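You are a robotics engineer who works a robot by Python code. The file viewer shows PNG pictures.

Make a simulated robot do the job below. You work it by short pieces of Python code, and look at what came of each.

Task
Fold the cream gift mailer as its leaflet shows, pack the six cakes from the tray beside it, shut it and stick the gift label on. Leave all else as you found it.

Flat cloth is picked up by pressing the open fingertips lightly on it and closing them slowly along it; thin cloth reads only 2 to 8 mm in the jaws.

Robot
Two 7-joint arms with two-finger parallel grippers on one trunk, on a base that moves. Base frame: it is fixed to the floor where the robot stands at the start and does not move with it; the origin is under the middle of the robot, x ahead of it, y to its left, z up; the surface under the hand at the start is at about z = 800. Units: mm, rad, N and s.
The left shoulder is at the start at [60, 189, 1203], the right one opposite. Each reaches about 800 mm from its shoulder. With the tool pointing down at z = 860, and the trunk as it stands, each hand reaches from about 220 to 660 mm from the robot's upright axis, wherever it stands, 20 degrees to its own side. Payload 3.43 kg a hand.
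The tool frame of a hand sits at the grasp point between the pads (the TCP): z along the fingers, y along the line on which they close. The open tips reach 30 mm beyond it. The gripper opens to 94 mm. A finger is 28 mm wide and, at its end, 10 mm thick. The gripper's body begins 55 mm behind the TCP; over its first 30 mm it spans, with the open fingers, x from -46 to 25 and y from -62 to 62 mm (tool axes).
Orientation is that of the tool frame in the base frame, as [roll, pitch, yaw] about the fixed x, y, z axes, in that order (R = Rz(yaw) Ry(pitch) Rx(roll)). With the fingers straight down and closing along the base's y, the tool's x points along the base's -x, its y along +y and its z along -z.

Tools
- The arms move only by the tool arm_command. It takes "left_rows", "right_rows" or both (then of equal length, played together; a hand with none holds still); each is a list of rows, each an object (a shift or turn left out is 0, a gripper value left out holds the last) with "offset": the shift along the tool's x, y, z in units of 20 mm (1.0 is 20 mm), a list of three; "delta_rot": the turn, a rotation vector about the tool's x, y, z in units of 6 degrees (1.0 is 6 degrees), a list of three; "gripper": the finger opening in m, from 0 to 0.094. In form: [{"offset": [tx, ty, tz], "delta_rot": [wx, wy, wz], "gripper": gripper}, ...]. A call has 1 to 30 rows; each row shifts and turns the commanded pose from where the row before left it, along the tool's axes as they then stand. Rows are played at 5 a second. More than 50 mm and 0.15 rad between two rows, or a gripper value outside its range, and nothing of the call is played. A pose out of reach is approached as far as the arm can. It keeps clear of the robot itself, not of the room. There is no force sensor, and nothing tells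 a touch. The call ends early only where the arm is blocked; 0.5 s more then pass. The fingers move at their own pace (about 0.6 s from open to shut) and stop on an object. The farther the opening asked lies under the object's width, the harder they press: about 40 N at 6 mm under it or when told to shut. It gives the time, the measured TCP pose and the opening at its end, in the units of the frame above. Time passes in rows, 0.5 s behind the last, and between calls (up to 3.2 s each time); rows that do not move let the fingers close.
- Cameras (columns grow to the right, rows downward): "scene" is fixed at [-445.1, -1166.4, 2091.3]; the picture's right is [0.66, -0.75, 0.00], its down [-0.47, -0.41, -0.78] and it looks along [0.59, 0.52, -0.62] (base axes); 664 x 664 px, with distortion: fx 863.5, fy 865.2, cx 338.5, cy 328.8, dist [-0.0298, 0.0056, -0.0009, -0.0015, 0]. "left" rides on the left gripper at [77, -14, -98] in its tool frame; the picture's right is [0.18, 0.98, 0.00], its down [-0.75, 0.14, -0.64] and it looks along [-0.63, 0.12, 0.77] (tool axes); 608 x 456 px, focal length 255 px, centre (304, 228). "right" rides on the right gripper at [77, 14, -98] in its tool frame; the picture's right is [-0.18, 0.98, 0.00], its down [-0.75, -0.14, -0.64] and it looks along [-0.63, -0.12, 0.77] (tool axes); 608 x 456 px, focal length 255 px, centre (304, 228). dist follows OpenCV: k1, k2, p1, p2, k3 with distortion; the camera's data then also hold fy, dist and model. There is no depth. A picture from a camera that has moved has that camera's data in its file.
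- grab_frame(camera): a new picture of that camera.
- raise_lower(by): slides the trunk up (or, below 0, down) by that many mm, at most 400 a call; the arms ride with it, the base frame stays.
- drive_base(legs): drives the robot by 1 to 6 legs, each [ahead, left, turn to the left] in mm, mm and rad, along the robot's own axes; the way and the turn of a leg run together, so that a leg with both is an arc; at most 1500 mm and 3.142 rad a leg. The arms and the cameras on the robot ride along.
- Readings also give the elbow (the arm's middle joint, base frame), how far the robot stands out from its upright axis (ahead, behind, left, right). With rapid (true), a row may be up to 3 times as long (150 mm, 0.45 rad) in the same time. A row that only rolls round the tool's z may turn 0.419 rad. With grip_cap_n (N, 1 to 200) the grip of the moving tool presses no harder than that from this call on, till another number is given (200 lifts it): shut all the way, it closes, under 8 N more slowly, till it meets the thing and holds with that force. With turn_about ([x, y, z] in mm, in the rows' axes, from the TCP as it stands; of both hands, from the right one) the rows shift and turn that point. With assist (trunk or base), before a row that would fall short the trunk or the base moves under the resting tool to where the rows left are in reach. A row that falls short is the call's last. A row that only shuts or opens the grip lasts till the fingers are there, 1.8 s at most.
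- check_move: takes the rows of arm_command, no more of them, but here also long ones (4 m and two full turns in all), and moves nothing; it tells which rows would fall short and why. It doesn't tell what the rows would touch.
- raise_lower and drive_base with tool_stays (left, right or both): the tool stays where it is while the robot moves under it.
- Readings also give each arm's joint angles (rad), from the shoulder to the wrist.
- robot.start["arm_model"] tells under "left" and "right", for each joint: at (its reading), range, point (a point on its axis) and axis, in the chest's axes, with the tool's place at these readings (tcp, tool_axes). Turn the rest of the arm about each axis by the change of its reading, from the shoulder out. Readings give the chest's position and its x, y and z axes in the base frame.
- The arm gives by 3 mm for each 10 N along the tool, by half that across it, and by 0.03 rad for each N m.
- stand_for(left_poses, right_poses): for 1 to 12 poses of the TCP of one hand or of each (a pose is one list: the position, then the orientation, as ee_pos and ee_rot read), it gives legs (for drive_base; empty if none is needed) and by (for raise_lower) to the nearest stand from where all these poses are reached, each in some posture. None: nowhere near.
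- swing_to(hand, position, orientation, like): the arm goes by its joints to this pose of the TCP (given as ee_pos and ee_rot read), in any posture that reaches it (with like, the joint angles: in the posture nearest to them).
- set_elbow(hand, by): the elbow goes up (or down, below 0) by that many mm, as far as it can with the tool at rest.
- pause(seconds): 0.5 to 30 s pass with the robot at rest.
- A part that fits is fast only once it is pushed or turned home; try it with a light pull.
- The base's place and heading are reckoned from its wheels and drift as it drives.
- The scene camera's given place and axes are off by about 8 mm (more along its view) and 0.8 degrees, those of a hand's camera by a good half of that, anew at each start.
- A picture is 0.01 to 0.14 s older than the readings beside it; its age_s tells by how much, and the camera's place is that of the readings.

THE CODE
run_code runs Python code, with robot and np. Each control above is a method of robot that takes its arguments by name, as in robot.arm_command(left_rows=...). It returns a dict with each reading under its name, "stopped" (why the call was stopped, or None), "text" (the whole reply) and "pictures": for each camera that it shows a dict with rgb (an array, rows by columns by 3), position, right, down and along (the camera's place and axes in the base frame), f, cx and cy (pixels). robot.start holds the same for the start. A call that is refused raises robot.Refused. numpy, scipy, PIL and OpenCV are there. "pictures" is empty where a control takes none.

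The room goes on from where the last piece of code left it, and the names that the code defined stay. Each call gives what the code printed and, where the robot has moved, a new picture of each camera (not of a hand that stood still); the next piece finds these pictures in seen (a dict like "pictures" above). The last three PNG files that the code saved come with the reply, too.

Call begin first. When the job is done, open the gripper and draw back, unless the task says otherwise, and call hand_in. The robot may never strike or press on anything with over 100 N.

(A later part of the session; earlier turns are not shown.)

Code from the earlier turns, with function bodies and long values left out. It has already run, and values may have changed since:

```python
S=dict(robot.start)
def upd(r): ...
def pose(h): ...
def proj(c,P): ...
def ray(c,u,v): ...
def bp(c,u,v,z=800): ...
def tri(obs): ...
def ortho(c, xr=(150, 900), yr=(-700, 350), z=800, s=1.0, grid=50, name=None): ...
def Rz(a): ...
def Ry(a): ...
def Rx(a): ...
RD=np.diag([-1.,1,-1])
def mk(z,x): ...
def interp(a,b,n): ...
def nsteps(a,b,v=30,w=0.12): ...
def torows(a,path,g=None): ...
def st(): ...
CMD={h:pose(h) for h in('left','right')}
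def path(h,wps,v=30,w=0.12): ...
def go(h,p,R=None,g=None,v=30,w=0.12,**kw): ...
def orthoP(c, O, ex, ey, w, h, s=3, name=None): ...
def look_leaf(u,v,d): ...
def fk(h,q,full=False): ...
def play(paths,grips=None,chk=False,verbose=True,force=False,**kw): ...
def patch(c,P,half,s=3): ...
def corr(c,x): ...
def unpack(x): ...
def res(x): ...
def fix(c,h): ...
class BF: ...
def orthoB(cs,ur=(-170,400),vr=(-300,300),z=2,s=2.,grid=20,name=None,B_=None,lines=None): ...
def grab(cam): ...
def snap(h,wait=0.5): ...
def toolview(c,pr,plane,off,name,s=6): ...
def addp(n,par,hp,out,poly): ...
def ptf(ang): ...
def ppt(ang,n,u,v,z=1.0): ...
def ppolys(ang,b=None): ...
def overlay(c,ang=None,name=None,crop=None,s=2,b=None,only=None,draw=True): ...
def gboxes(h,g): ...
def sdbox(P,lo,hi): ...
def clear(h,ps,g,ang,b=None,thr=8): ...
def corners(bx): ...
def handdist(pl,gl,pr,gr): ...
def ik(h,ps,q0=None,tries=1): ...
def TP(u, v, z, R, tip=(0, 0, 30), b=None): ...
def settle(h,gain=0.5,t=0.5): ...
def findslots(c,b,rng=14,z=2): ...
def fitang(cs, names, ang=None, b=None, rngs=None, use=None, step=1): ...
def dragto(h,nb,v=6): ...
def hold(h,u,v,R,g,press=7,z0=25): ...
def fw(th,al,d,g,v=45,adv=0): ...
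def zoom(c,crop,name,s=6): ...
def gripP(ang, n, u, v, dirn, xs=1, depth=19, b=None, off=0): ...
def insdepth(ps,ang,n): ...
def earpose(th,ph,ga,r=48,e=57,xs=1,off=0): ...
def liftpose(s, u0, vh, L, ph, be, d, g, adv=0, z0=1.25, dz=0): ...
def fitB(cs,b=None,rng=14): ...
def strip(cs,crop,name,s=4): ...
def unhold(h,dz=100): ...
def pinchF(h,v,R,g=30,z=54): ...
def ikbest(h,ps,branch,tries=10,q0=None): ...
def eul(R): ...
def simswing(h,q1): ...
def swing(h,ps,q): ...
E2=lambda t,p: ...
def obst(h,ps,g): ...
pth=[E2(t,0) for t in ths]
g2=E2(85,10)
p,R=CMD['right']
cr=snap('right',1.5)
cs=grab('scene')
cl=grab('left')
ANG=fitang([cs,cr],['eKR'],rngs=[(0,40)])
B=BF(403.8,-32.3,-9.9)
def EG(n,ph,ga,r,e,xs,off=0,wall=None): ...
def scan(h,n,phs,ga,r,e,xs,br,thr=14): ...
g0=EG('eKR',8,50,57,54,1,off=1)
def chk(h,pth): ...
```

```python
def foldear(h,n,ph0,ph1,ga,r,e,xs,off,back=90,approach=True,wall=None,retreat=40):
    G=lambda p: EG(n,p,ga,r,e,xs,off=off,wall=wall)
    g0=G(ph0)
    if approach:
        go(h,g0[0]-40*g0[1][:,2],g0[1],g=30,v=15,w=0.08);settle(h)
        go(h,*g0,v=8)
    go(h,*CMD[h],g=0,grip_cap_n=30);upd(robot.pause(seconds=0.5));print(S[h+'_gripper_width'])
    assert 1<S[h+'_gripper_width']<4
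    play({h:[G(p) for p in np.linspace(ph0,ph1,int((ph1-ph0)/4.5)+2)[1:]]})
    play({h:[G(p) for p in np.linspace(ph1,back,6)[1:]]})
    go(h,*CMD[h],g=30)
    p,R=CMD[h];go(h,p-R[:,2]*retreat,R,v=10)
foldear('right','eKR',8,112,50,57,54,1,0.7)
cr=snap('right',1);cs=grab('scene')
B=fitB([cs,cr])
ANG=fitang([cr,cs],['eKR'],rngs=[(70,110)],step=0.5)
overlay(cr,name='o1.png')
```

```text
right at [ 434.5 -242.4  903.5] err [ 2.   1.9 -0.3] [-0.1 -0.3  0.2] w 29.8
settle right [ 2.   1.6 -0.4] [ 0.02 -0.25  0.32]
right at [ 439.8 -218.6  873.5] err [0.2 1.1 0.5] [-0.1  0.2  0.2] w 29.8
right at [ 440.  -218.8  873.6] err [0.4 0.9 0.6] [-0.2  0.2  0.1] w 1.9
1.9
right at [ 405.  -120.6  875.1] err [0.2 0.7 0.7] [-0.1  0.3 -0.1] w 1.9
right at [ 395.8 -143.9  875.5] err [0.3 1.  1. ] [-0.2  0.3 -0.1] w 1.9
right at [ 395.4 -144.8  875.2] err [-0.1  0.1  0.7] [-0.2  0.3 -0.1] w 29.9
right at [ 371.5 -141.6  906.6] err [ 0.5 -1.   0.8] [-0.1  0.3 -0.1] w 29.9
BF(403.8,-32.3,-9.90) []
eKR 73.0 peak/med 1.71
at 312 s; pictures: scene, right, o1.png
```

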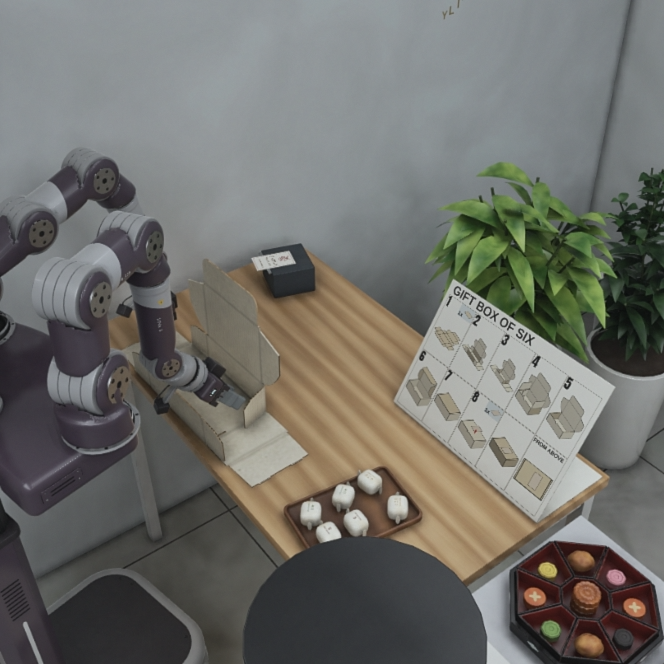

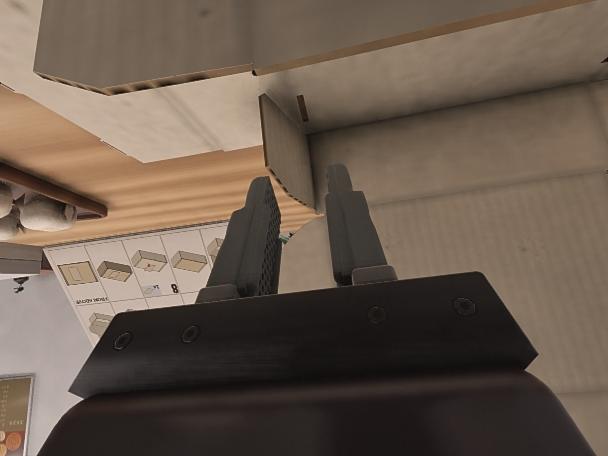

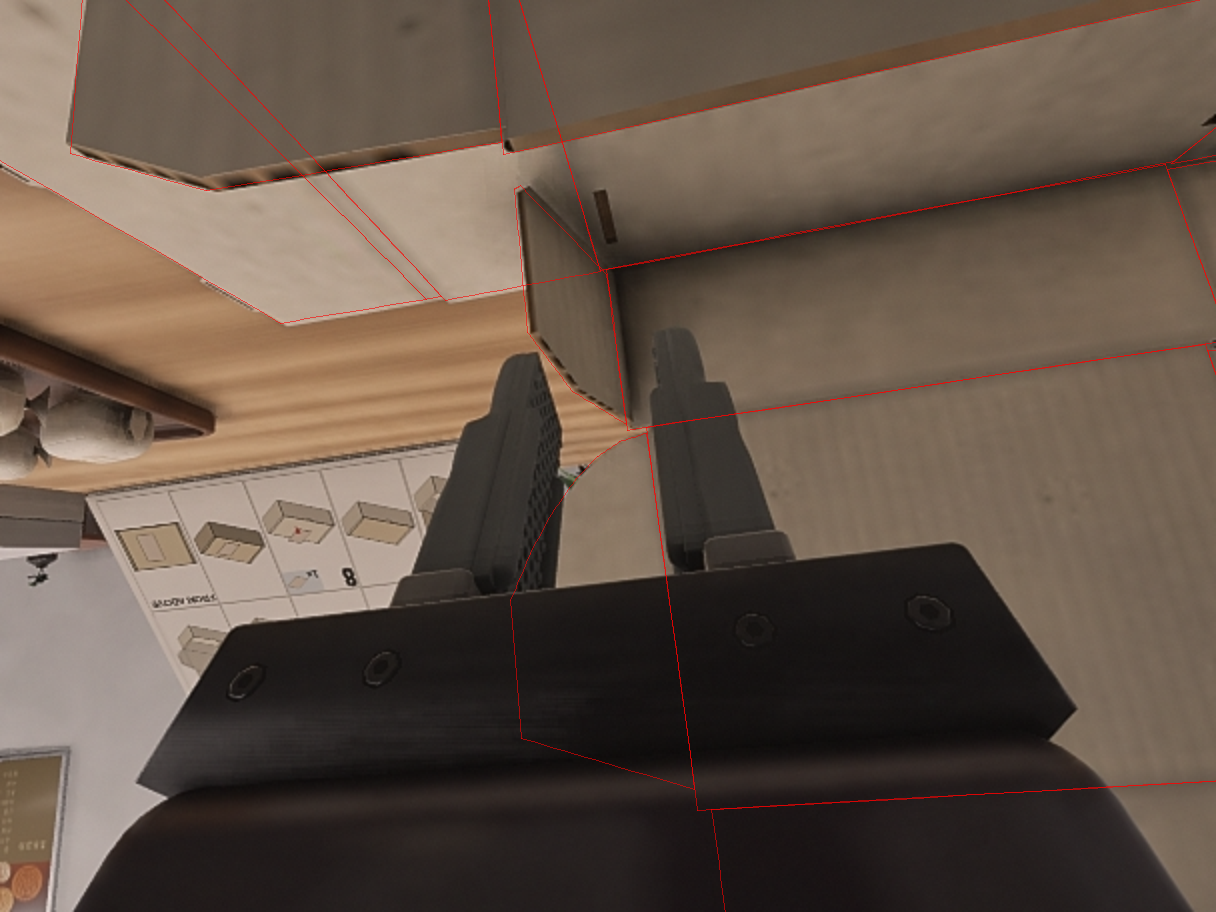

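```python
scan('right','eKR',[110,120,131],52,57,54,1,-1,thr=20)
g0=EG('eKR',74,52,57,54,1,off=1)
chk('right',[(g0[0]-40*g0[1][:,2],g0[1]),g0]+[EG('eKR',p,52,57,54,1,off=1) for p in np.linspace(80,131,11)])
print(handdist(CMD['left'],40,EG('eKR',131,52,57,54,1),3))
```

```text
--- right eKR 52 1
110 D [ 0.56 -0.21 -0.8 ] x [-0.76  0.27 -0.6 ] ik 0.0 [-0.49  0.34  1.2   1.51  1.13 -0.6  -0.14] {'F': (18.3, 'cam')} 21.1
120 D [ 0.51 -0.31 -0.8 ] x [-0.7   0.39 -0.6 ] ik 0.0 [-0.54  0.47  1.06  1.49  1.43 -0.61 -0.24] {'F': (5.1, 'cam')} 21.1
131 D [ 0.44 -0.4  -0.8 ] x [-0.61  0.52 -0.6 ] ik 0.0 [-0.56  0.59  0.9   1.45  1.74 -0.65 -0.36] {'F': (1.4, 'cam'), 'K': (19.2, 'tip+')} 21.1
every row is in reach
(129.6, 'cam', 'cam')
at 312 s; pictures: scene
```

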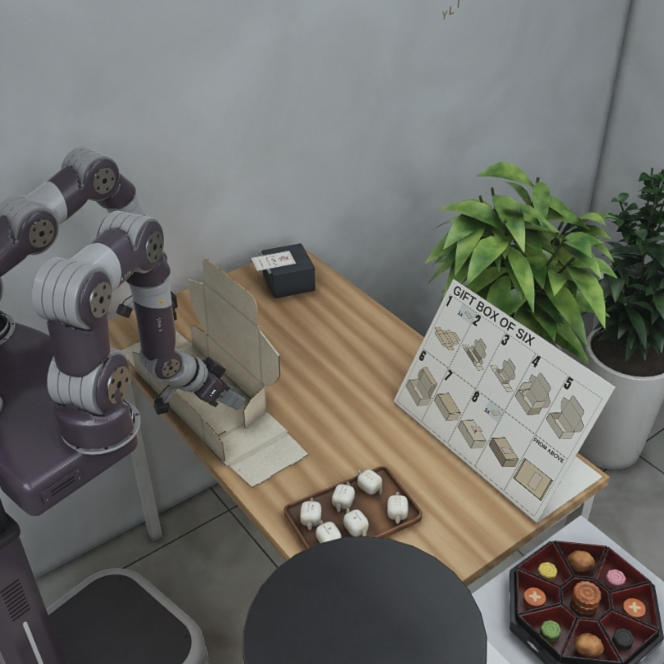

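```python
assert min(clear('right',EG('eKR',p,52,57,54,1),2.5,{**ANG,'eKR':p},thr=100)['F'][0] for p in (110,115,120,125,131))>6
foldear('right','eKR',74,131,52,57,54,1,0.7)
cr=snap('right',1);cs=grab('scene')
ANG=fitang([cr,cs],['eKR'],rngs=[(75,110)],step=0.5)
overlay(cr,name='o1.png');st()
```

```text
Traceback (most recent call last):
  File "code59", line 2, in <module>
    assert min(clear('right',EG('eKR',p,52,57,54,1),2.5,{**ANG,'eKR':p},thr=100)['F'][0] for p in (110,115,120,125,131))>6
           ^^^^^^^^^^^^^^^^^^^^^^^^^^^^^^^^^^^^^^^^^^^^^^^^^^^^^^^^^^^^^^^^^^^^^^^^^^^^^^^^^^^^^^^^^^^^^^^^^^^^^^^^^^^^^^^
AssertionError
at 312 s; pictures: none, as the robot has not moved
```

```python
scan('right','eKR',[74,110,120,131],62,58,53,1,-1,thr=25)
g0=EG('eKR',74,62,58,53,1,off=1)
chk('right',[(g0[0]-40*g0[1][:,2],g0[1]),g0]+[EG('eKR',p,62,58,53,1,off=1) for p in np.linspace(80,131,11)])
cc=[clear('right',EG('eKR',p,62,58,53,1),2.5,{**ANG,'eKR':p},thr=100) for p in (74,110,115,120,125,131)]
assert min(v[0] for c in cc for k,v in c.items() if k!='eKR')>6
foldear('right','eKR',74,131,62,58,53,1,0.7)
cr=snap('right',1);cs=grab('scene')
ANG=fitang([cr,cs],['eKR'],rngs=[(75,110)],step=0.5)
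overlay(cr,name='o1.png');st()
```

```text
--- right eKR 62 1
74 D [ 0.43  0.13 -0.89] x [-0.86 -0.24 -0.45] ik 0.0 [-0.06  0.51  0.8   1.92 -0.06 -0.56  0.01] {} 18.1
110 D [ 0.42 -0.16 -0.89] x [-0.84  0.3  -0.45] ik 0.0 [-0.39  0.68  0.55  1.93  0.9  -0.48  0.01] {} 18.1
120 D [ 0.38 -0.23 -0.89] x [-0.78  0.44 -0.45] ik 0.0 [-0.43  0.76  0.42  1.92  1.22 -0.45 -0.1 ] {'K': (24.4, 'tip+')} 18.1
131 D [ 0.33 -0.31 -0.89] x [-0.68  0.58 -0.45] ik 0.0 [-0.46  0.86  0.28  1.89  1.6  -0.46 -0.28] {'K': (18.7, 'tip+'), 'lid': (14.1, 'body')} 18.1
every row is in reach
right at [ 382.5 -166.9  913.5] err [ 1.2 -1.9  0.2] [-0.4  0.2 -0.1] w 29.9
settle right [ 1.3 -1.5  0.2] [-0.4   0.16 -0.09]
right at [ 399.  -163.2  877.1] err [-0.1 -0.4 -0.5] [-0.  -0.1 -0. ] w 29.9
right at [ 399.  -163.1  877.1] err [-0.1 -0.3 -0.5] [-0.  -0.1 -0. ] w 1.6
1.6
right at [ 421.  -106.9  878.6] err [-1.2  1.5  1.4] [-0.1  0.2  0.1] w 1.6
right at [ 400.6 -144.1  878.2] err [0.8 1.5 0.6] [0.1 0.1 0.2] w 1.6
right at [ 398.5 -146.1  878.5] err [-1.3 -0.5  0.9] [0.1 0.1 0.2] w 29.6
right at [ 382.4 -143.3  913.9] err [ 0.2 -0.8  0.5] [0.1 0.1 0.2] w 29.6
eKR 86.5 peak/med 1.41
left [466.5, 197.7, 832.5] [3.141, 0.002, 2.954] 39.8 [0.021, 1.148, -0.082, 1.805, 0.002, 0.267, -0.209]
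right [381.8, -144.0, 912.6] [3.14, 0.461, 2.971] 29.6 [-0.26, 0.091, 1.103, 1.834, 0.552, -0.361, -0.129]
t 324.2 base [1.5, -1.6, -0.006] chest [0.0, -0.2, 1178.0]
at 324 s; pictures: scene, right, o1.png
```

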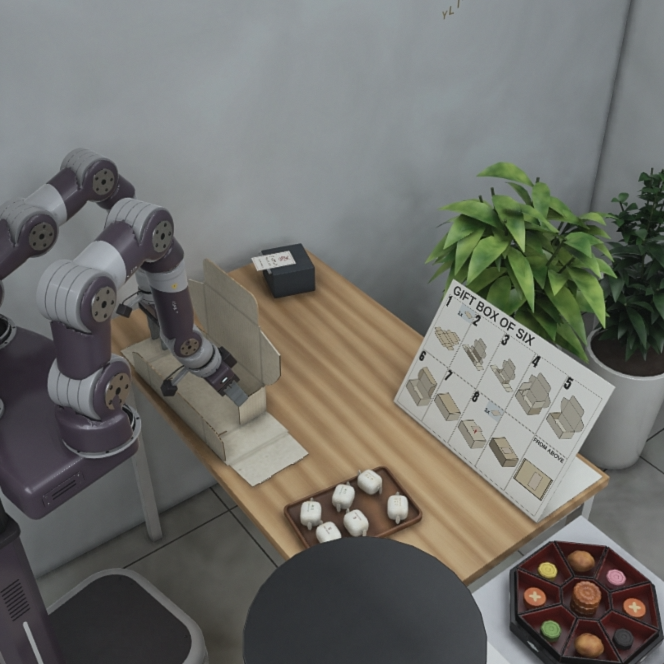

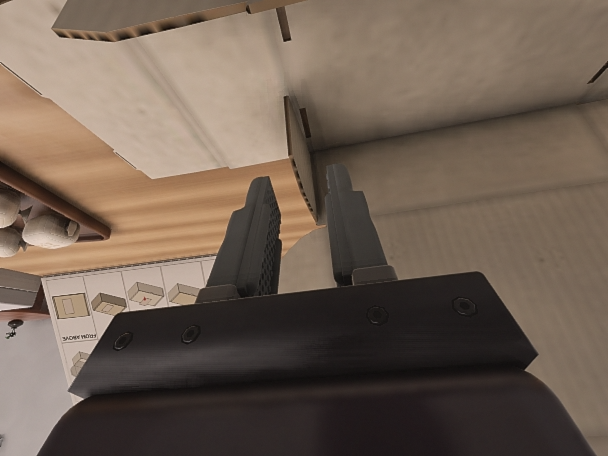

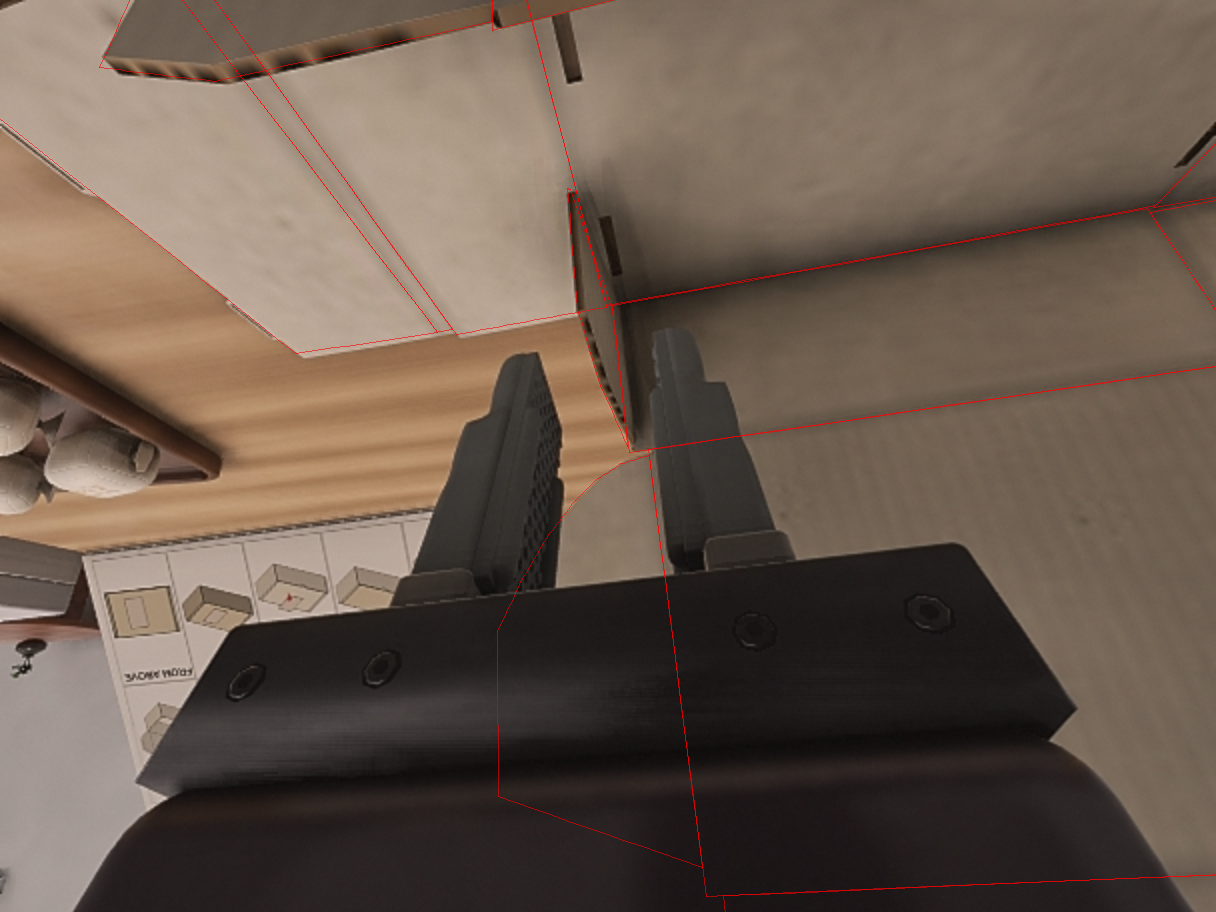

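```python
B=fitB([cs,cr])
go('right',*TP(-20,-140,110,RD),v=20,w=0.08)
cr=snap('right');cs=grab('scene');B=fitB([cs,cr])
g0=EG('eFR',0,90,60,40,1,off=0.5,wall=90.5)
go('right',g0[0]+[0,0,45],g0[1],v=20,w=0.12,g=30)
cc=[clear('right',EG('eFR',p,90,60,40,1),2.5,{**ANG,'eFR':p},thr=100) for p in (0,45,74,110,120,131)]
print(min((v[0],k) for c in cc for k,v in c.items() if k!='eFR'))
chk('right',[g0]+[EG('eFR',p,90,60,40,1) for p in np.linspace(10,132,14)]);st()
cr=snap('right');overlay(cr,name='o1.png')
```

```text
BF(405.1,-31.4,-9.89) [((40, -109.2), [0.0, 0.0])]
right hand would fall short: row 6 (row 6: the arm can't take that pose from this posture; short by 7.0 mm and 0.07 rad; another posture of the arm reaches the last pose; with assist the robot looks for a place from which the rows are in reach)
Traceback (most recent call last):
  File "code61", line 3, in <module>
    go('right',*TP(-20,-140,110,RD),v=20,w=0.08)
    ~~^^^^^^^^^^^^^^^^^^^^^^^^^^^^^^^^^^^^^^^^^^
  File "code4", line 34, in go
    return play({h:path(h,[(p,R)],v,w)},{h:g},**kw)
  File "code8", line 32, in play
    print(t);raise RuntimeError('not in reach')
             ^^^^^^^^^^^^^^^^^^^^^^^^^^^^^^^^^^
RuntimeError: not in reach
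at 324 s; pictures: scene
```

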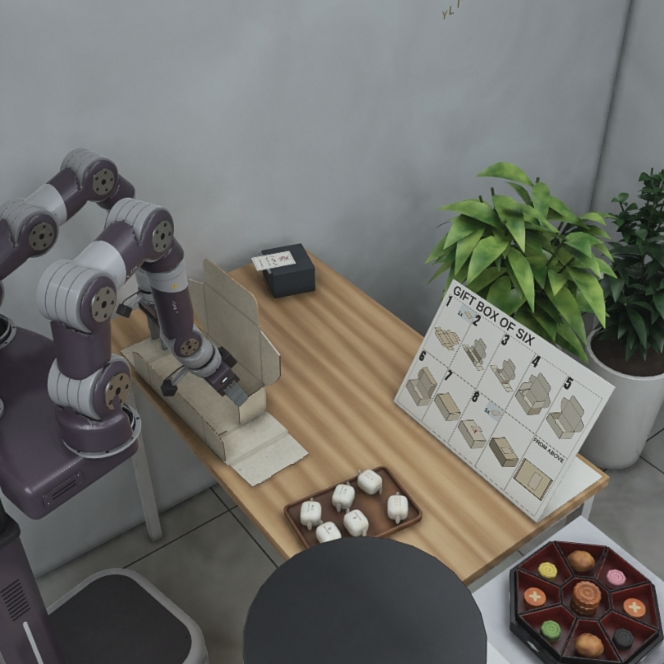

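```python
def swingchk(h,ps,qguess,g=30,ang=None,minc=12,doit=True):
    er,q=ik(h,ps,qguess);assert er<1,er
    q0=np.array(S[h+'_joint angles']);o='left' if h=='right' else 'right';m=1e9;hd=1e9
    for t in np.linspace(0,1,11):
        pp=fk(h,q0+(q-q0)*t);c=clear(h,pp,g,ang or ANG,thr=300);m=min(m,min(v[0] for v in c.values()))
        hd=min(hd,(handdist(pp,g,CMD[o],S[o+'_gripper_width']) if h=='left' else handdist(CMD[o],S[o+'_gripper_width'],pp,g))[0])
    print('q',np.round(q,2),'clear',m,'hands',hd)
    assert m>minc and hd>15
    if doit: swing(h,ps,q)
p,R=CMD['right'];go('right',p+[-5,-40,40],R,v=20)
swingchk('right',TP(-40,-170,125,RD),[0,0.3,0.7,1.7,0,0.4,0.1])
cr=snap('right');cs=grab('scene');B=fitB([cs,cr])
g0=EG('eFR',0,90,60,40,1,off=0.5,wall=90.5)
go('right',g0[0]+[0,0,45],g0[1],v=20,w=0.12,g=30)
cc=[clear('right',EG('eFR',p,90,60,40,1),2.5,{**ANG,'eFR':p},thr=100) for p in (0,45,74,110,120,131)]
print(min((v[0],k) for c in cc for k,v in c.items() if k!='eFR'))
chk('right',[g0]+[EG('eFR',p,90,60,40,1) for p in np.linspace(10,132,14)]);st()
cr=snap('right');overlay(cr,name='o1.png')
```

```text
right at [ 376.6 -182.2  955. ] err [-0.6  0.3  1.6] [0.1 0.1 0.2] w 29.6
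q [0.01 0.12 0.78 1.95 0.   0.3  0.16] clear 55.3 hands 295.7
swung [ 0.772  0.464 -0.3  ] [0.009, 0.089, 0.878, 1.88, -0.01, 0.293, 0.171] None
BF(404.5,-33.3,-9.48) [((40, 109.2), [-0.1, -0.1]), ((-40, -109.2), [0.1, 0.1])]
right at [ 306.1 -172.2  925.3] err [ 0.1 -0.3  0.1] [ 0.1  0.1 -0.1] w 29.6
(8.7, 'F')
every row is in reach
left [466.4, 197.7, 832.5] [3.141, 0.002, 2.956] 39.8 [0.021, 1.18, -0.077, 1.784, 0.002, 0.253, -0.208]
right [306.1, -172.2, 925.3] [-3.13, -0.002, 1.404] 29.6 [-0.066, 0.115, 0.949, 1.929, 0.026, 0.155, 1.782]
t 330.9 base [1.5, -1.6, -0.006] chest [0.8, -0.7, 1189.8]
at 331 s; pictures: scene, right, o1.png
```

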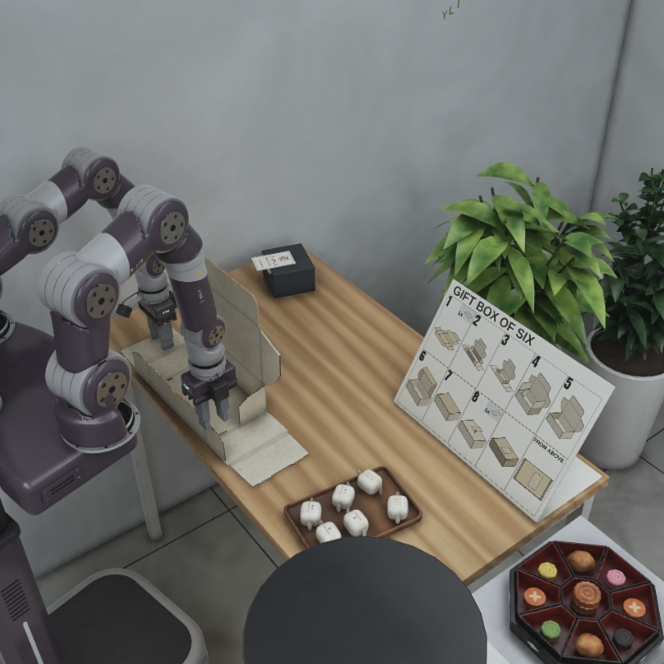

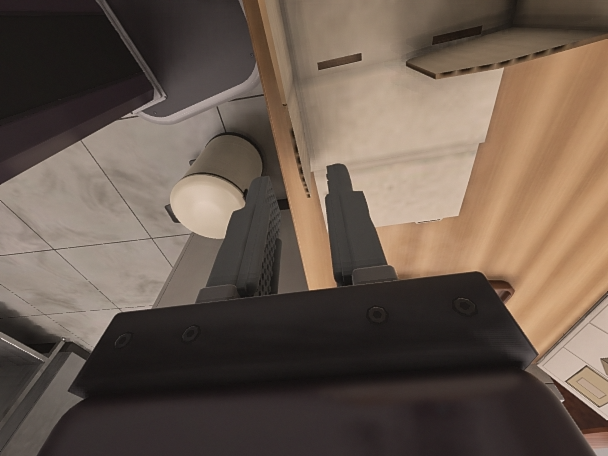

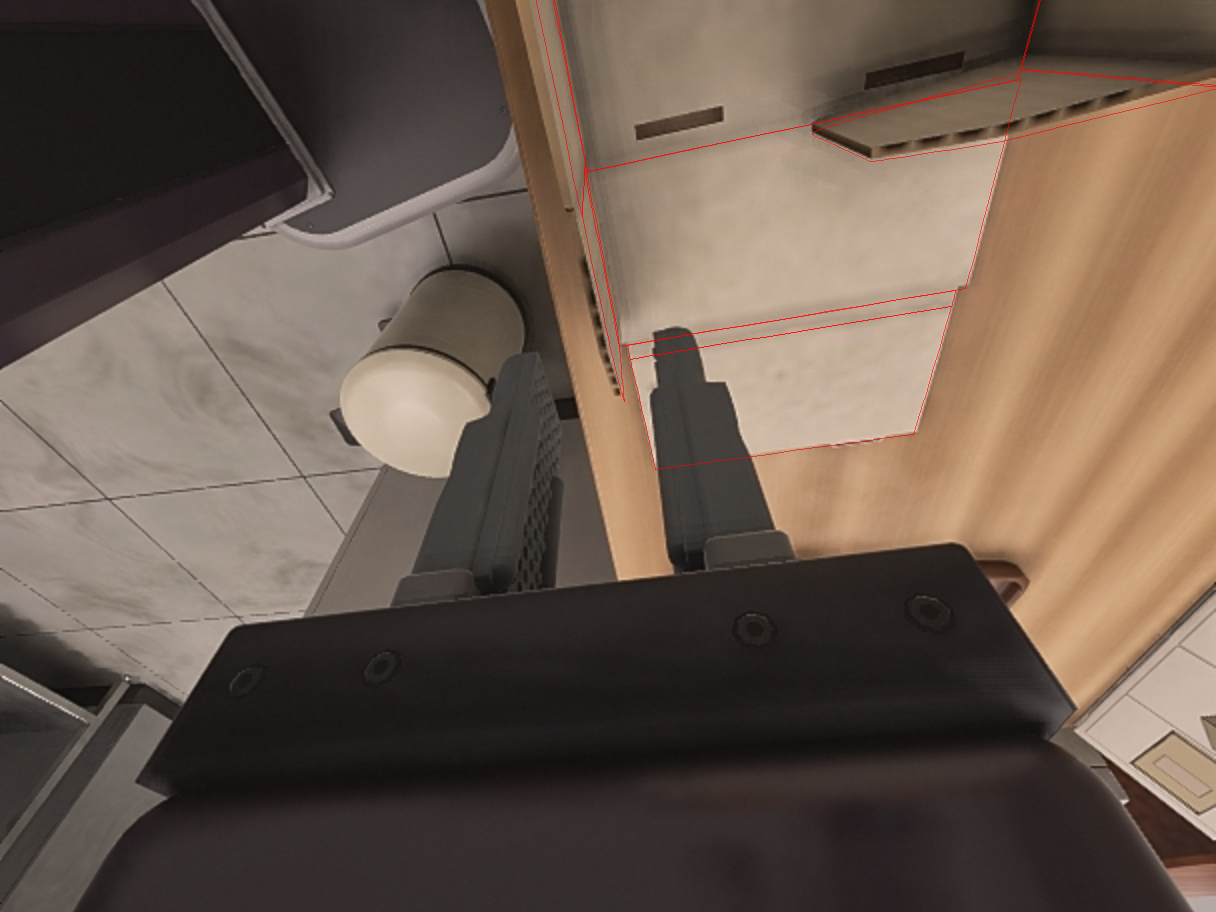

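```python
foldear('right','eFR',0,132,90,60,40,1,0.3,wall=90)
cr=snap('right',1);cs=grab('scene')
B=fitB([cs,cr])
ANG=fitang([cr,cs],['eFR','F'],rngs=[(75,110),(84,98)],step=0.5)
overlay(cr,name='o1.png')
```

```text
right at [ 304.4 -172.6  920.3] err [-0.7 -0.8  0. ] [ 0.2 -0.2 -0.1] w 29.6
settle right [-0.4 -0.8  0.1] [ 0.2  -0.18 -0.08]
right at [ 305.1 -172.2  880.3] err [ 0.  -0.4  0. ] [ 0.2 -0.2 -0.1] w 29.6
right at [ 305.1 -172.5  882.1] err [ 0.  -0.7  1.8] [ 0.   0.3 -0. ] w 1.8
1.5
right at [ 347.7 -107.5  881.8] err [2.8 3.  1.5] [ 0.1 -0.3 -0.5] w 1.7
right at [ 354.3 -137.2  880.9] err [3.4 1.4 0.6] [0.2 0.1 0. ] w 1.8
right at [ 351.7 -136.8  880.3] err [0.8 1.8 0. ] [0.2 0.1 0.2] w 29.9
right at [ 353.1 -138.1  921.5] err [2.2 0.5 1.2] [0.2 0.1 0. ] w 29.9
BF(403.7,-31.7,-9.57) [((40, 109.2), [-0.0, 0.2]), ((40, -109.2), [-0.3, -0.2]), ((-40, -109.2), [0.3, 0.0])]
eFR 85.0 peak/med 1.41
F 91.5 peak/med 1.24
at 346 s; pictures: scene, right, o1.png
```

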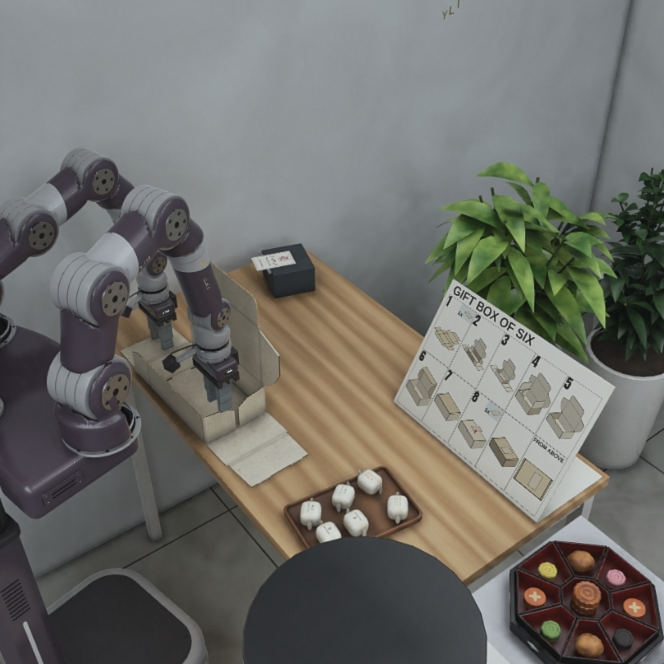

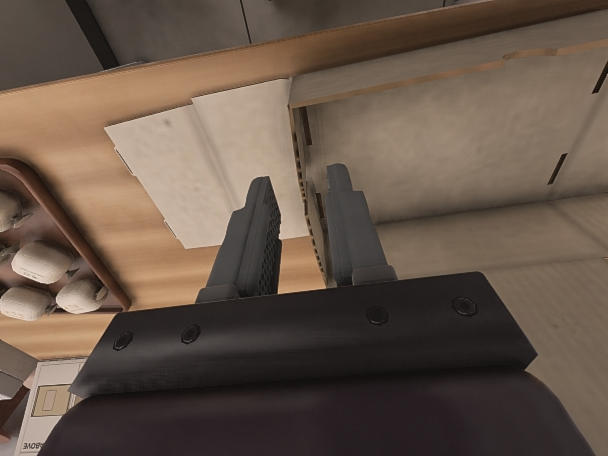

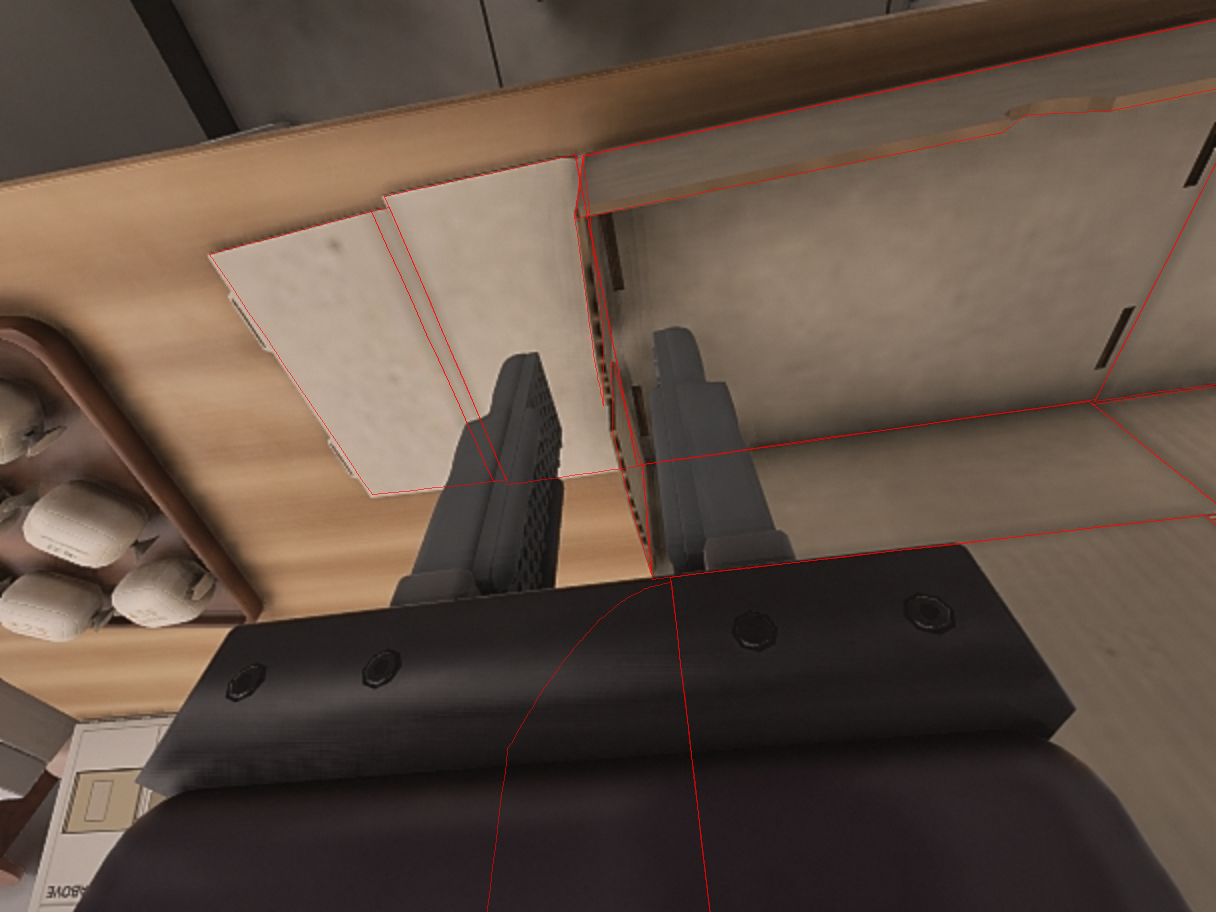

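```python
ANG.update(eFR=86,eKR=87,F=91)
go('right',*TP(0,-236,100,RD),g=40)
hold('right',0,-236,RD,40,press=4)
unhold('left',120)
go('left',*TP(-20,170,110,RD),g=30)
cl=snap('left');cs=grab('scene');B=fitB([cs,cl])
g0=EG('eFL',0,90,60,40,-1,wall=90);print(B.R.T@g0[1])
go('left',g0[0]+[0,0,45],g0[1],v=20,w=0.12,g=30)
chk('left',[g0]+[EG('eFL',p,90,60,40,-1) for p in np.linspace(10,134,14)])
cl=snap('left');overlay(cl,name='o1.png')
scan('left','eKL',[0,30,60,90,115,133],55,57,56,-1,-1,thr=20)
```

```text
right at [ 364.4 -263.7  929.8] err [-0.1  0.7 -0.2] [0.2 0.2 0.3] w 39.8
right at [ 365.9 -264.7  854.4] err [ 1.4 -0.3 -0.6] [-0.   0.2  0.2] w 39.8
settle right [ 1.4 -0.5 -0.2] [-0.01  0.18  0.19]
right at [ 365.7 -264.   832.3] err [1.2 0.4 3.8] [-0.1  0.1  0.1] w 39.8
left at [411.5 141.3 938.5] err [-0.7  2.1 -1.5] [ 0.1 -0.1 -0.3] w 29.8
BF(403.9,-32.4,-9.79) [((40, 109.2), [0.8, 0.0]), ((40, 109.2), [-0.2, -0.0]), ((-40, 109.2), [-0.2, 0.0])]
[[ 0. -1.  0.]
 [-1.  0. -0.]
 [ 0. -0. -1.]]
left at [355.4 131.8 922.6] err [-0.1  0.6 -2.6] [ 0.3 -0.1 -0.1] w 29.8
every row is in reach
--- left eKL 55 -1
0 D [-0.02 -0.57 -0.82] x [-0.02  0.82 -0.57] ik 0.0 [ 0.12  1.06  0.35  1.14 -2.41 -0.95  0.74] {'wL': (2.8, 'blk')} 19.2
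30 D [ 0.27 -0.5  -0.83] x [-0.42  0.71 -0.56] ik 0.0 [ 0.13  0.75  0.63  1.46 -1.82 -0.61  0.57] {'wL': (14.7, 'blk')} 19.2
60 D [ 0.48 -0.29 -0.83] x [-0.72  0.41 -0.55] ik 0.0 [-0.02  0.46  0.97  1.57 -0.85 -0.49  0.2 ] {} 19.2
90 D [ 0.55 -0.   -0.83] x [-0.83  0.   -0.55] ik 0.0 [-0.34  0.45  0.95  1.69  0.18 -0.54 -0.02] {} 19.2
115 D [ 0.5   0.24 -0.83] x [-0.76 -0.35 -0.55] ik 0.0 [-0.57  0.64  0.7   1.71  0.98 -0.53 -0.17] {'F': (18.4, 'cam')} 19.2
133 D [ 0.4   0.39 -0.83] x [-0.61 -0.56 -0.56] ik 0.0 [-0.66  0.81  0.47  1.65  1.59 -0.56 -0.42] {'F': (9.2, 'cam'), 'K': (19.5, 'tip-')} 19.2
at 359 s; pictures: scene, right, left, o1.png
```

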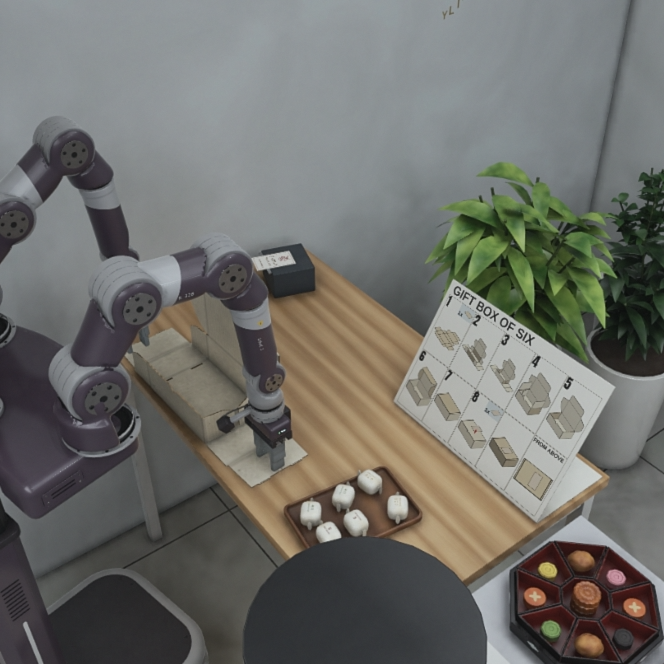

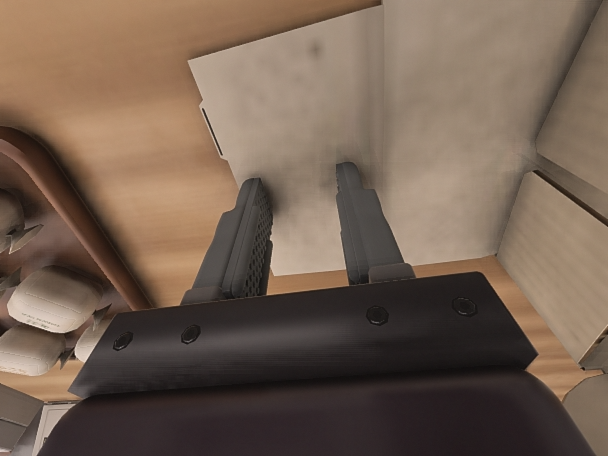

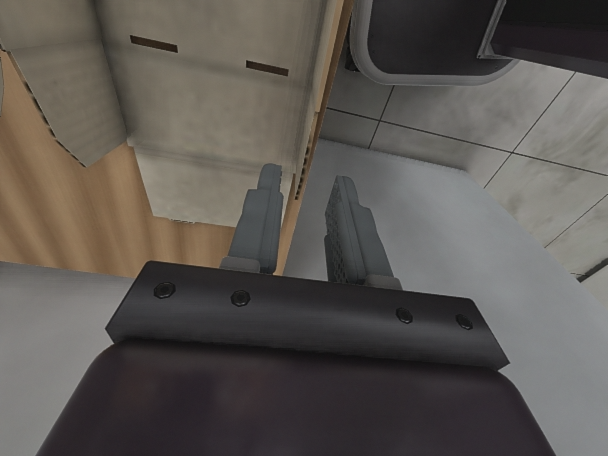

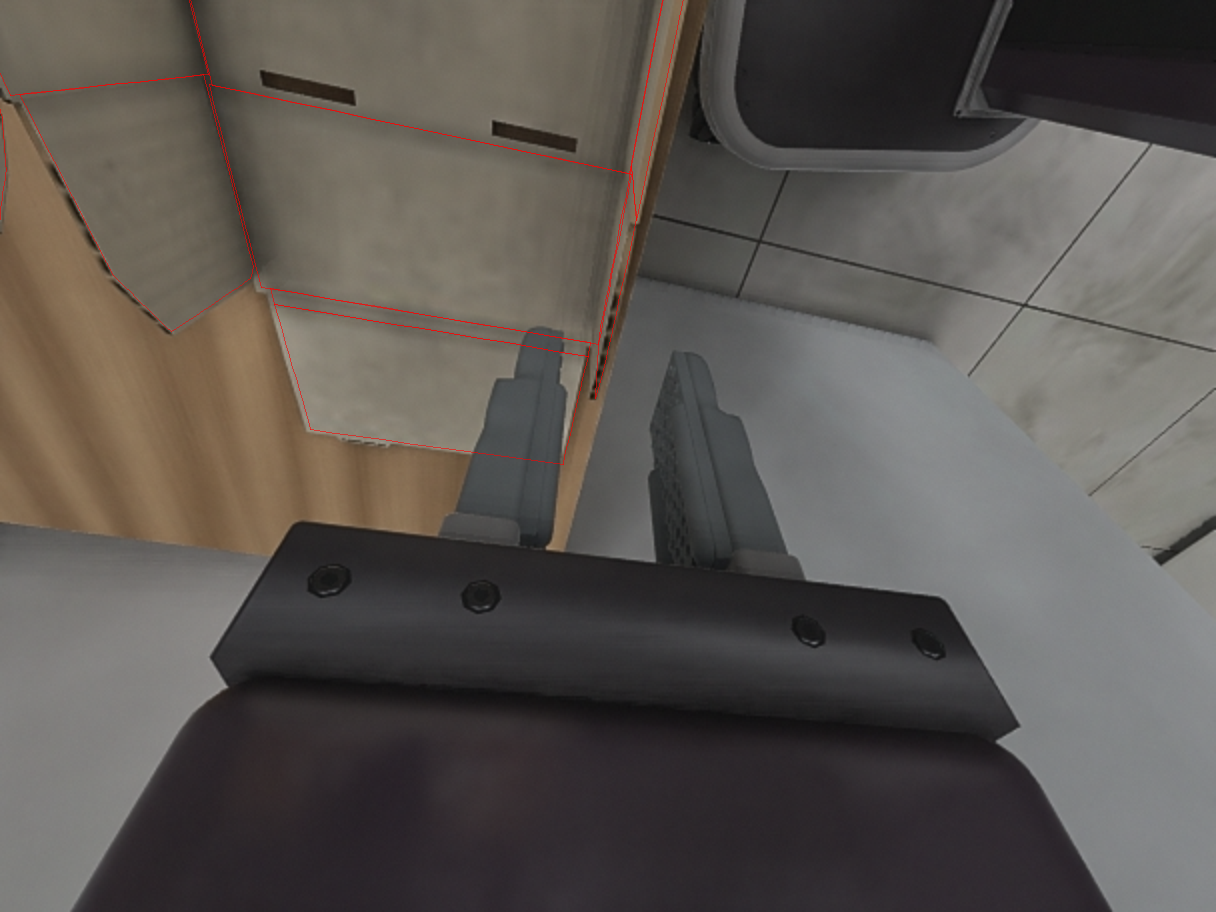

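```python
foldear('left','eFL',0,134,90,60,40,-1,0,wall=90)
cl=snap('left',1);cs=grab('scene')
B=fitB([cs,cl])
ANG=fitang([cl,cs],['eFL'],rngs=[(75,110)],step=0.5)
overlay(cl,name='o1.png')
def preg(n,p,ga,r,e,xs,d=45,dz=0):
    g=EG(n,p,ga,r,e,xs);return g[0]-d*g[1][:,2]+[0,0,dz],g[1]
p,R=CMD['left'];go('left',p+[0,0,30],R)
swingchk('left',preg('eKL',75,53,57,56,-1,dz=30),[-0.1,0.3,1.0,1.6,-0.3,-0.5,0.1])
pth=[preg('eKL',p,53,57,56,-1,dz=np.interp(p,[0,75],[0,30])) for p in np.arange(70,-1,-5)]
print([clear('left',p,30,ANG,thr=15) for p in pth[::2]]);chk('left',pth)
```

```text
left at [356.2 132.8 918.5] err [ 0.7  1.6 -1.8] [ 0.3 -0.  -0.1] w 29.8
settle left [ 0.7  1.6 -1.5] [ 0.27 -0.14 -0.13]
left at [355.5 131.5 878.4] err [ 0.   0.3 -1.9] [-0.  -0.  -0.2] w 29.8
left at [356.7 130.6 879.3] err [ 1.2 -0.6 -1. ] [ 0.1 -0.  -0.2] w 1.6
1.4
left at [371.8  59.2 880.2] err [-0.5 -0.3 -0. ] [-0.2  0.1 -0.4] w 1.4
Traceback (most recent call last):
  File "code65", line 2, in <module>
    foldear('left','eFL',0,134,90,60,40,-1,0,wall=90)
    ~~~~~~~^^^^^^^^^^^^^^^^^^^^^^^^^^^^^^^^^^^^^^^^^^
  File "code57", line 11, in foldear
    play({h:[G(p) for p in np.linspace(ph1,back,6)[1:]]})
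    ~~~~^^^^^^^^^^^^^^^^^^^^^^^^^^^^^^^^^^^^^^^^^^^^^^^^^
  File "code8", line 33, in play
    r=upd(robot.arm_command(**args,**kw))
          ~~~~~~~~~~~~~~~~~^^^^^^^^^^^^^
Refused: row 1 steps farther than a row can; nothing moved
at 369 s; pictures: scene, left
```

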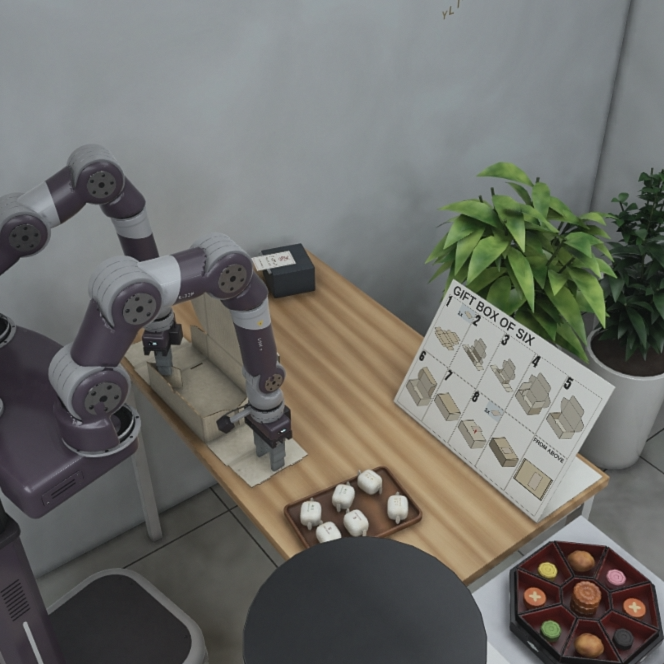

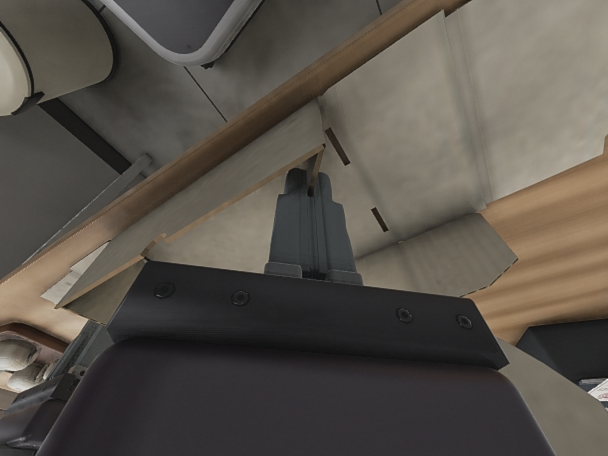

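```python
def foldear(h,n,ph0,ph1,ga,r,e,xs,off,back=90,approach=True,wall=None,retreat=40):
    G=lambda p: EG(n,p,ga,r,e,xs,off=off,wall=wall)
    g0=G(ph0)
    if approach:
        go(h,g0[0]-40*g0[1][:,2],g0[1],g=30,v=15,w=0.08);settle(h)
        go(h,*g0,v=8)
    go(h,*CMD[h],g=0,grip_cap_n=30);upd(robot.pause(seconds=0.5));print(S[h+'_gripper_width'])
    assert 1<S[h+'_gripper_width']<4
    play({h:[G(p) for p in np.linspace(ph0,ph1,int((ph1-ph0)/4.5)+2)[1:]]})
    play({h:[G(p) for p in np.linspace(ph1,back,9)[1:]]})
    go(h,*CMD[h],g=30)
    p,R=CMD[h];go(h,p-R[:,2]*retreat,R,v=10)
play({'left':[EG('eFL',p,90,60,40,-1,wall=90) for p in np.linspace(134,90,9)[1:]]})
go('left',*CMD['left'],g=30);p,R=CMD['left'];go('left',p+[0,0,40],R,v=10)
cl=snap('left',1);cs=grab('scene')
B=fitB([cs,cl])
ANG=fitang([cl,cs],['eFL'],rngs=[(75,110)],step=0.5)
overlay(cl,name='o1.png')
def preg(n,p,ga,r,e,xs,d=45,dz=0):
    g=EG(n,p,ga,r,e,xs);return g[0]-d*g[1][:,2]+[0,0,dz],g[1]
p,R=CMD['left'];go('left',p+[0,0,30],R)
swingchk('left',preg('eKL',75,53,57,56,-1,dz=30),[-0.1,0.3,1.0,1.6,-0.3,-0.5,0.1])
pth=[preg('eKL',p,53,57,56,-1,dz=np.interp(p,[0,75],[0,30])) for p in np.arange(70,-1,-5)]
print([clear('left',p,30,ANG,thr=15) for p in pth[::2]]);chk('left',pth)
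```

```text
left at [388.3  85.2 878.2] err [ 0.2  0.2 -2. ] [ 0.   0.4 -0.6] w 2.2
left at [388.7  85.2 878.6] err [ 0.6  0.2 -1.6] [-0.3 -0.2 -0.5] w 30.0
left at [387.1  83.9 919.2] err [-1.  -1.1 -1. ] [-0.3 -0.3 -0.4] w 30.0
BF(403.3,-31.3,-9.93) [((40, 109.2), [-0.0, -0.7]), ((40, 109.2), [-1.3, 0.3]), ((-40, 109.2), [2.7, -0.2]), ((40, -109.2), [-0.2, 0.6])]
eFL 90.5 peak/med 1.34
left at [386.3  85.  949.1] err [-1.8  0.  -1.1] [-0.3 -0.3 -0.4] w 30.0
q [-0.13  0.12  1.02  1.86 -0.4  -0.49  0.1 ] clear 39.8 hands 257.5
swung [ 0.439 -0.012  0.985] [-0.126, 0.595, 0.312, 2.311, -0.291, -0.689, -0.028] None
[{}, {}, {}, {}, {}, {}, {}, {}]
every row is in reach
at 377 s; pictures: scene, left, o1.png
```

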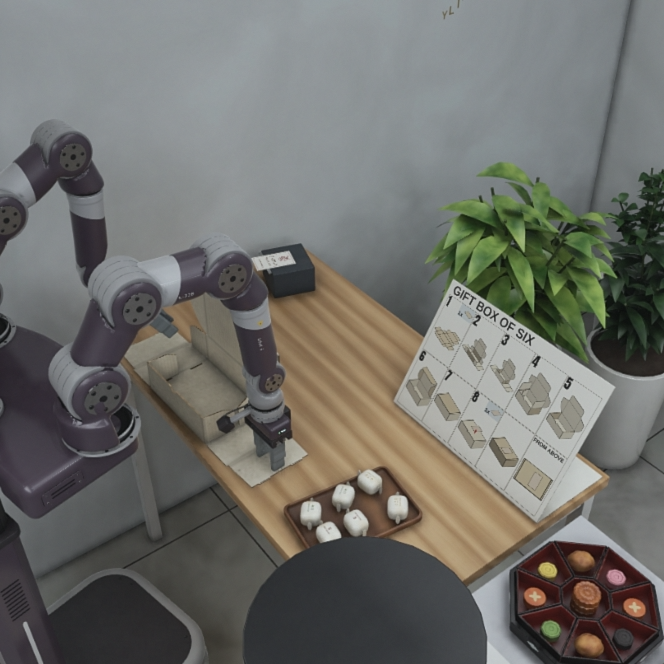

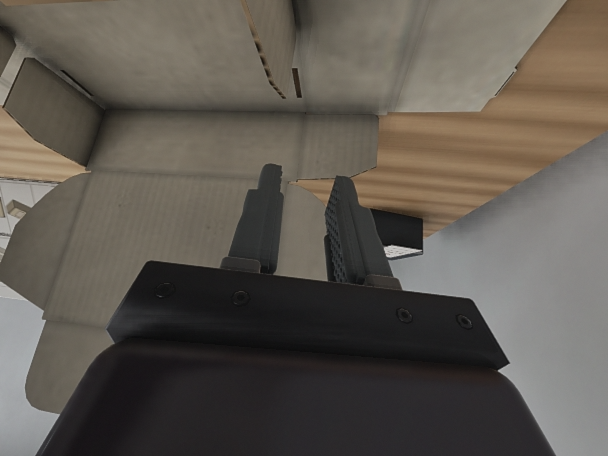

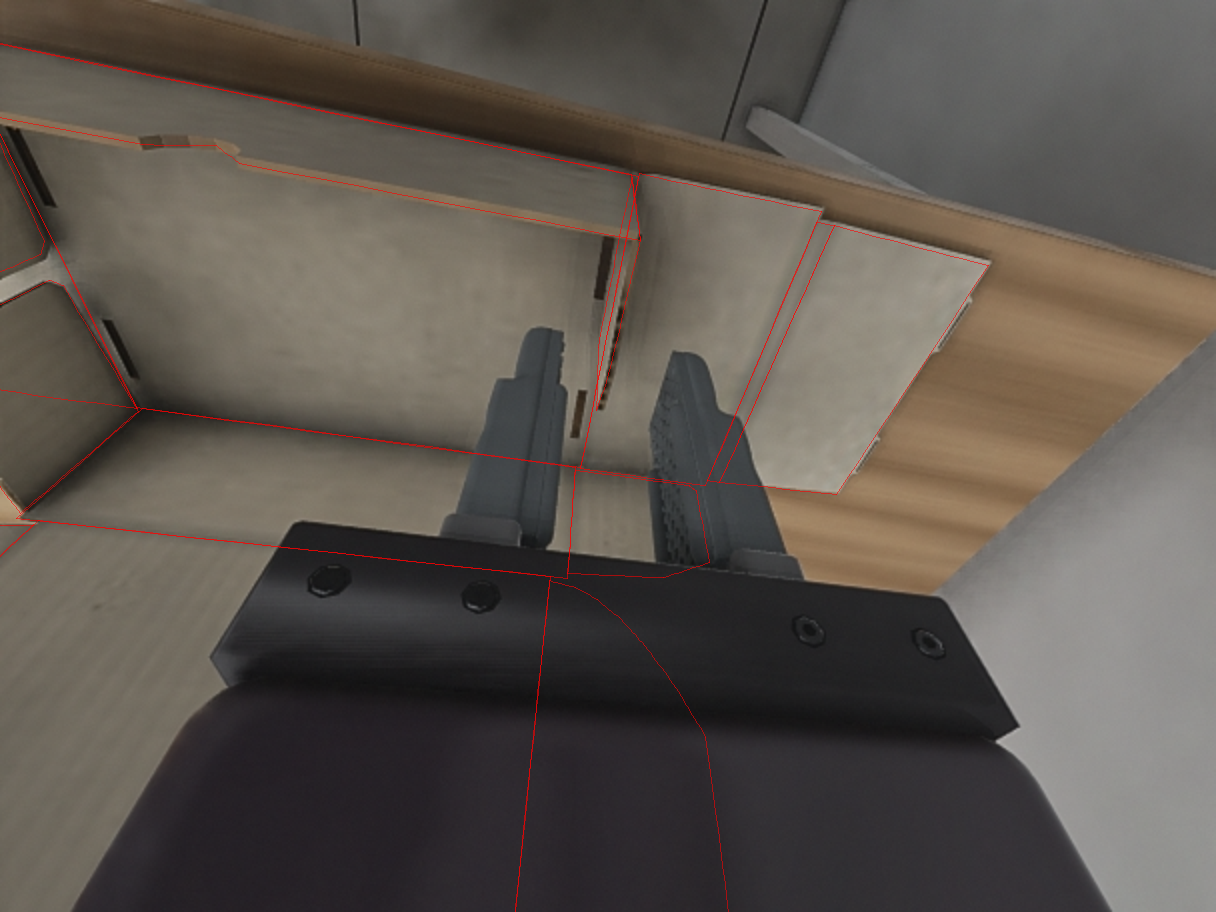

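```python
for u,v in((422,3),(401,60)): print(bp(cl,u,v,0))
for u,v in((607,170),(470,295)): print(bp(cl,u,v,800))
W0,W1=bp(cl,422,3,0),bp(cl,401,60,0)
def walld(h,ps,g=30):
    n=np.array([np.sin(np.radians(11.3)),np.cos(np.radians(11.3)),0])
    return min((round(float(((W1-(corners(bx)@ps[1].T+ps[0]))@n).min())),k) for k,bx in gboxes(h,g).items())
print([walld('left',p) for p in pth[-4:]])
```

```text
[280.126 441.671   0.   ]
[424.359 415.437   0.   ]
[416.39  373.464 800.   ]
[617.174 329.519 800.   ]
[(53, 'wrist'), (51, 'wrist'), (51, 'wrist'), (52, 'wrist')]
at 377 s; pictures: none, as the robot has not moved
```

```python
play({'left':path('left',pth,v=25,w=0.1)})
cl=snap('left');cs=grab('scene');B=fitB([cs,cl])
ANG=fitang([cl],['K','eKL'],rngs=[(84,94),(-6,8)],use={'K':['K','wL','eKR']},step=0.5)
overlay(cl,name='o1.png')
print([clear('left',EG('eKL',p,54,57,56,-1),2.5,{**ANG,'eKL':p},thr=15) for p in (0,20,90,120,133)])
g0=EG('eKL',0,54,57,56,-1);chk('left',[g0]+[EG('eKL',p,54,57,56,-1) for p in np.linspace(10,133,14)])
```

```text
left at [516.1 161.9 908.5] err [-0.1  2.3 -0.8] [0.1 0.  0.2] w 30.0
BF(398.6,-28.4,-12.86) [((40, 109.2), [-0.2, -0.7]), ((40, 109.2), [-0.9, 0.3]), ((-40, 109.2), [1.4, 0.3])]
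K 85.5 peak/med 1.15
eKL 6.0 peak/med 1.41
[{'eKL': (0.0, 'tip+'), 'wL': (4.3, 'blk')}, {'eKL': (-0.0, 'tip+'), 'wL': (8.0, 'blk')}, {'eFL': (11.7, 'tip-'), 'eKL': (-0.0, 'tip+')}, {'F': (14.9, 'cam'), 'eKL': (-0.0, 'tip+')}, {'F': (14.7, 'cam'), 'eKL': (-0.0, 'tip+')}]
every row is in reach
at 381 s; pictures: scene, left, o1.png
```

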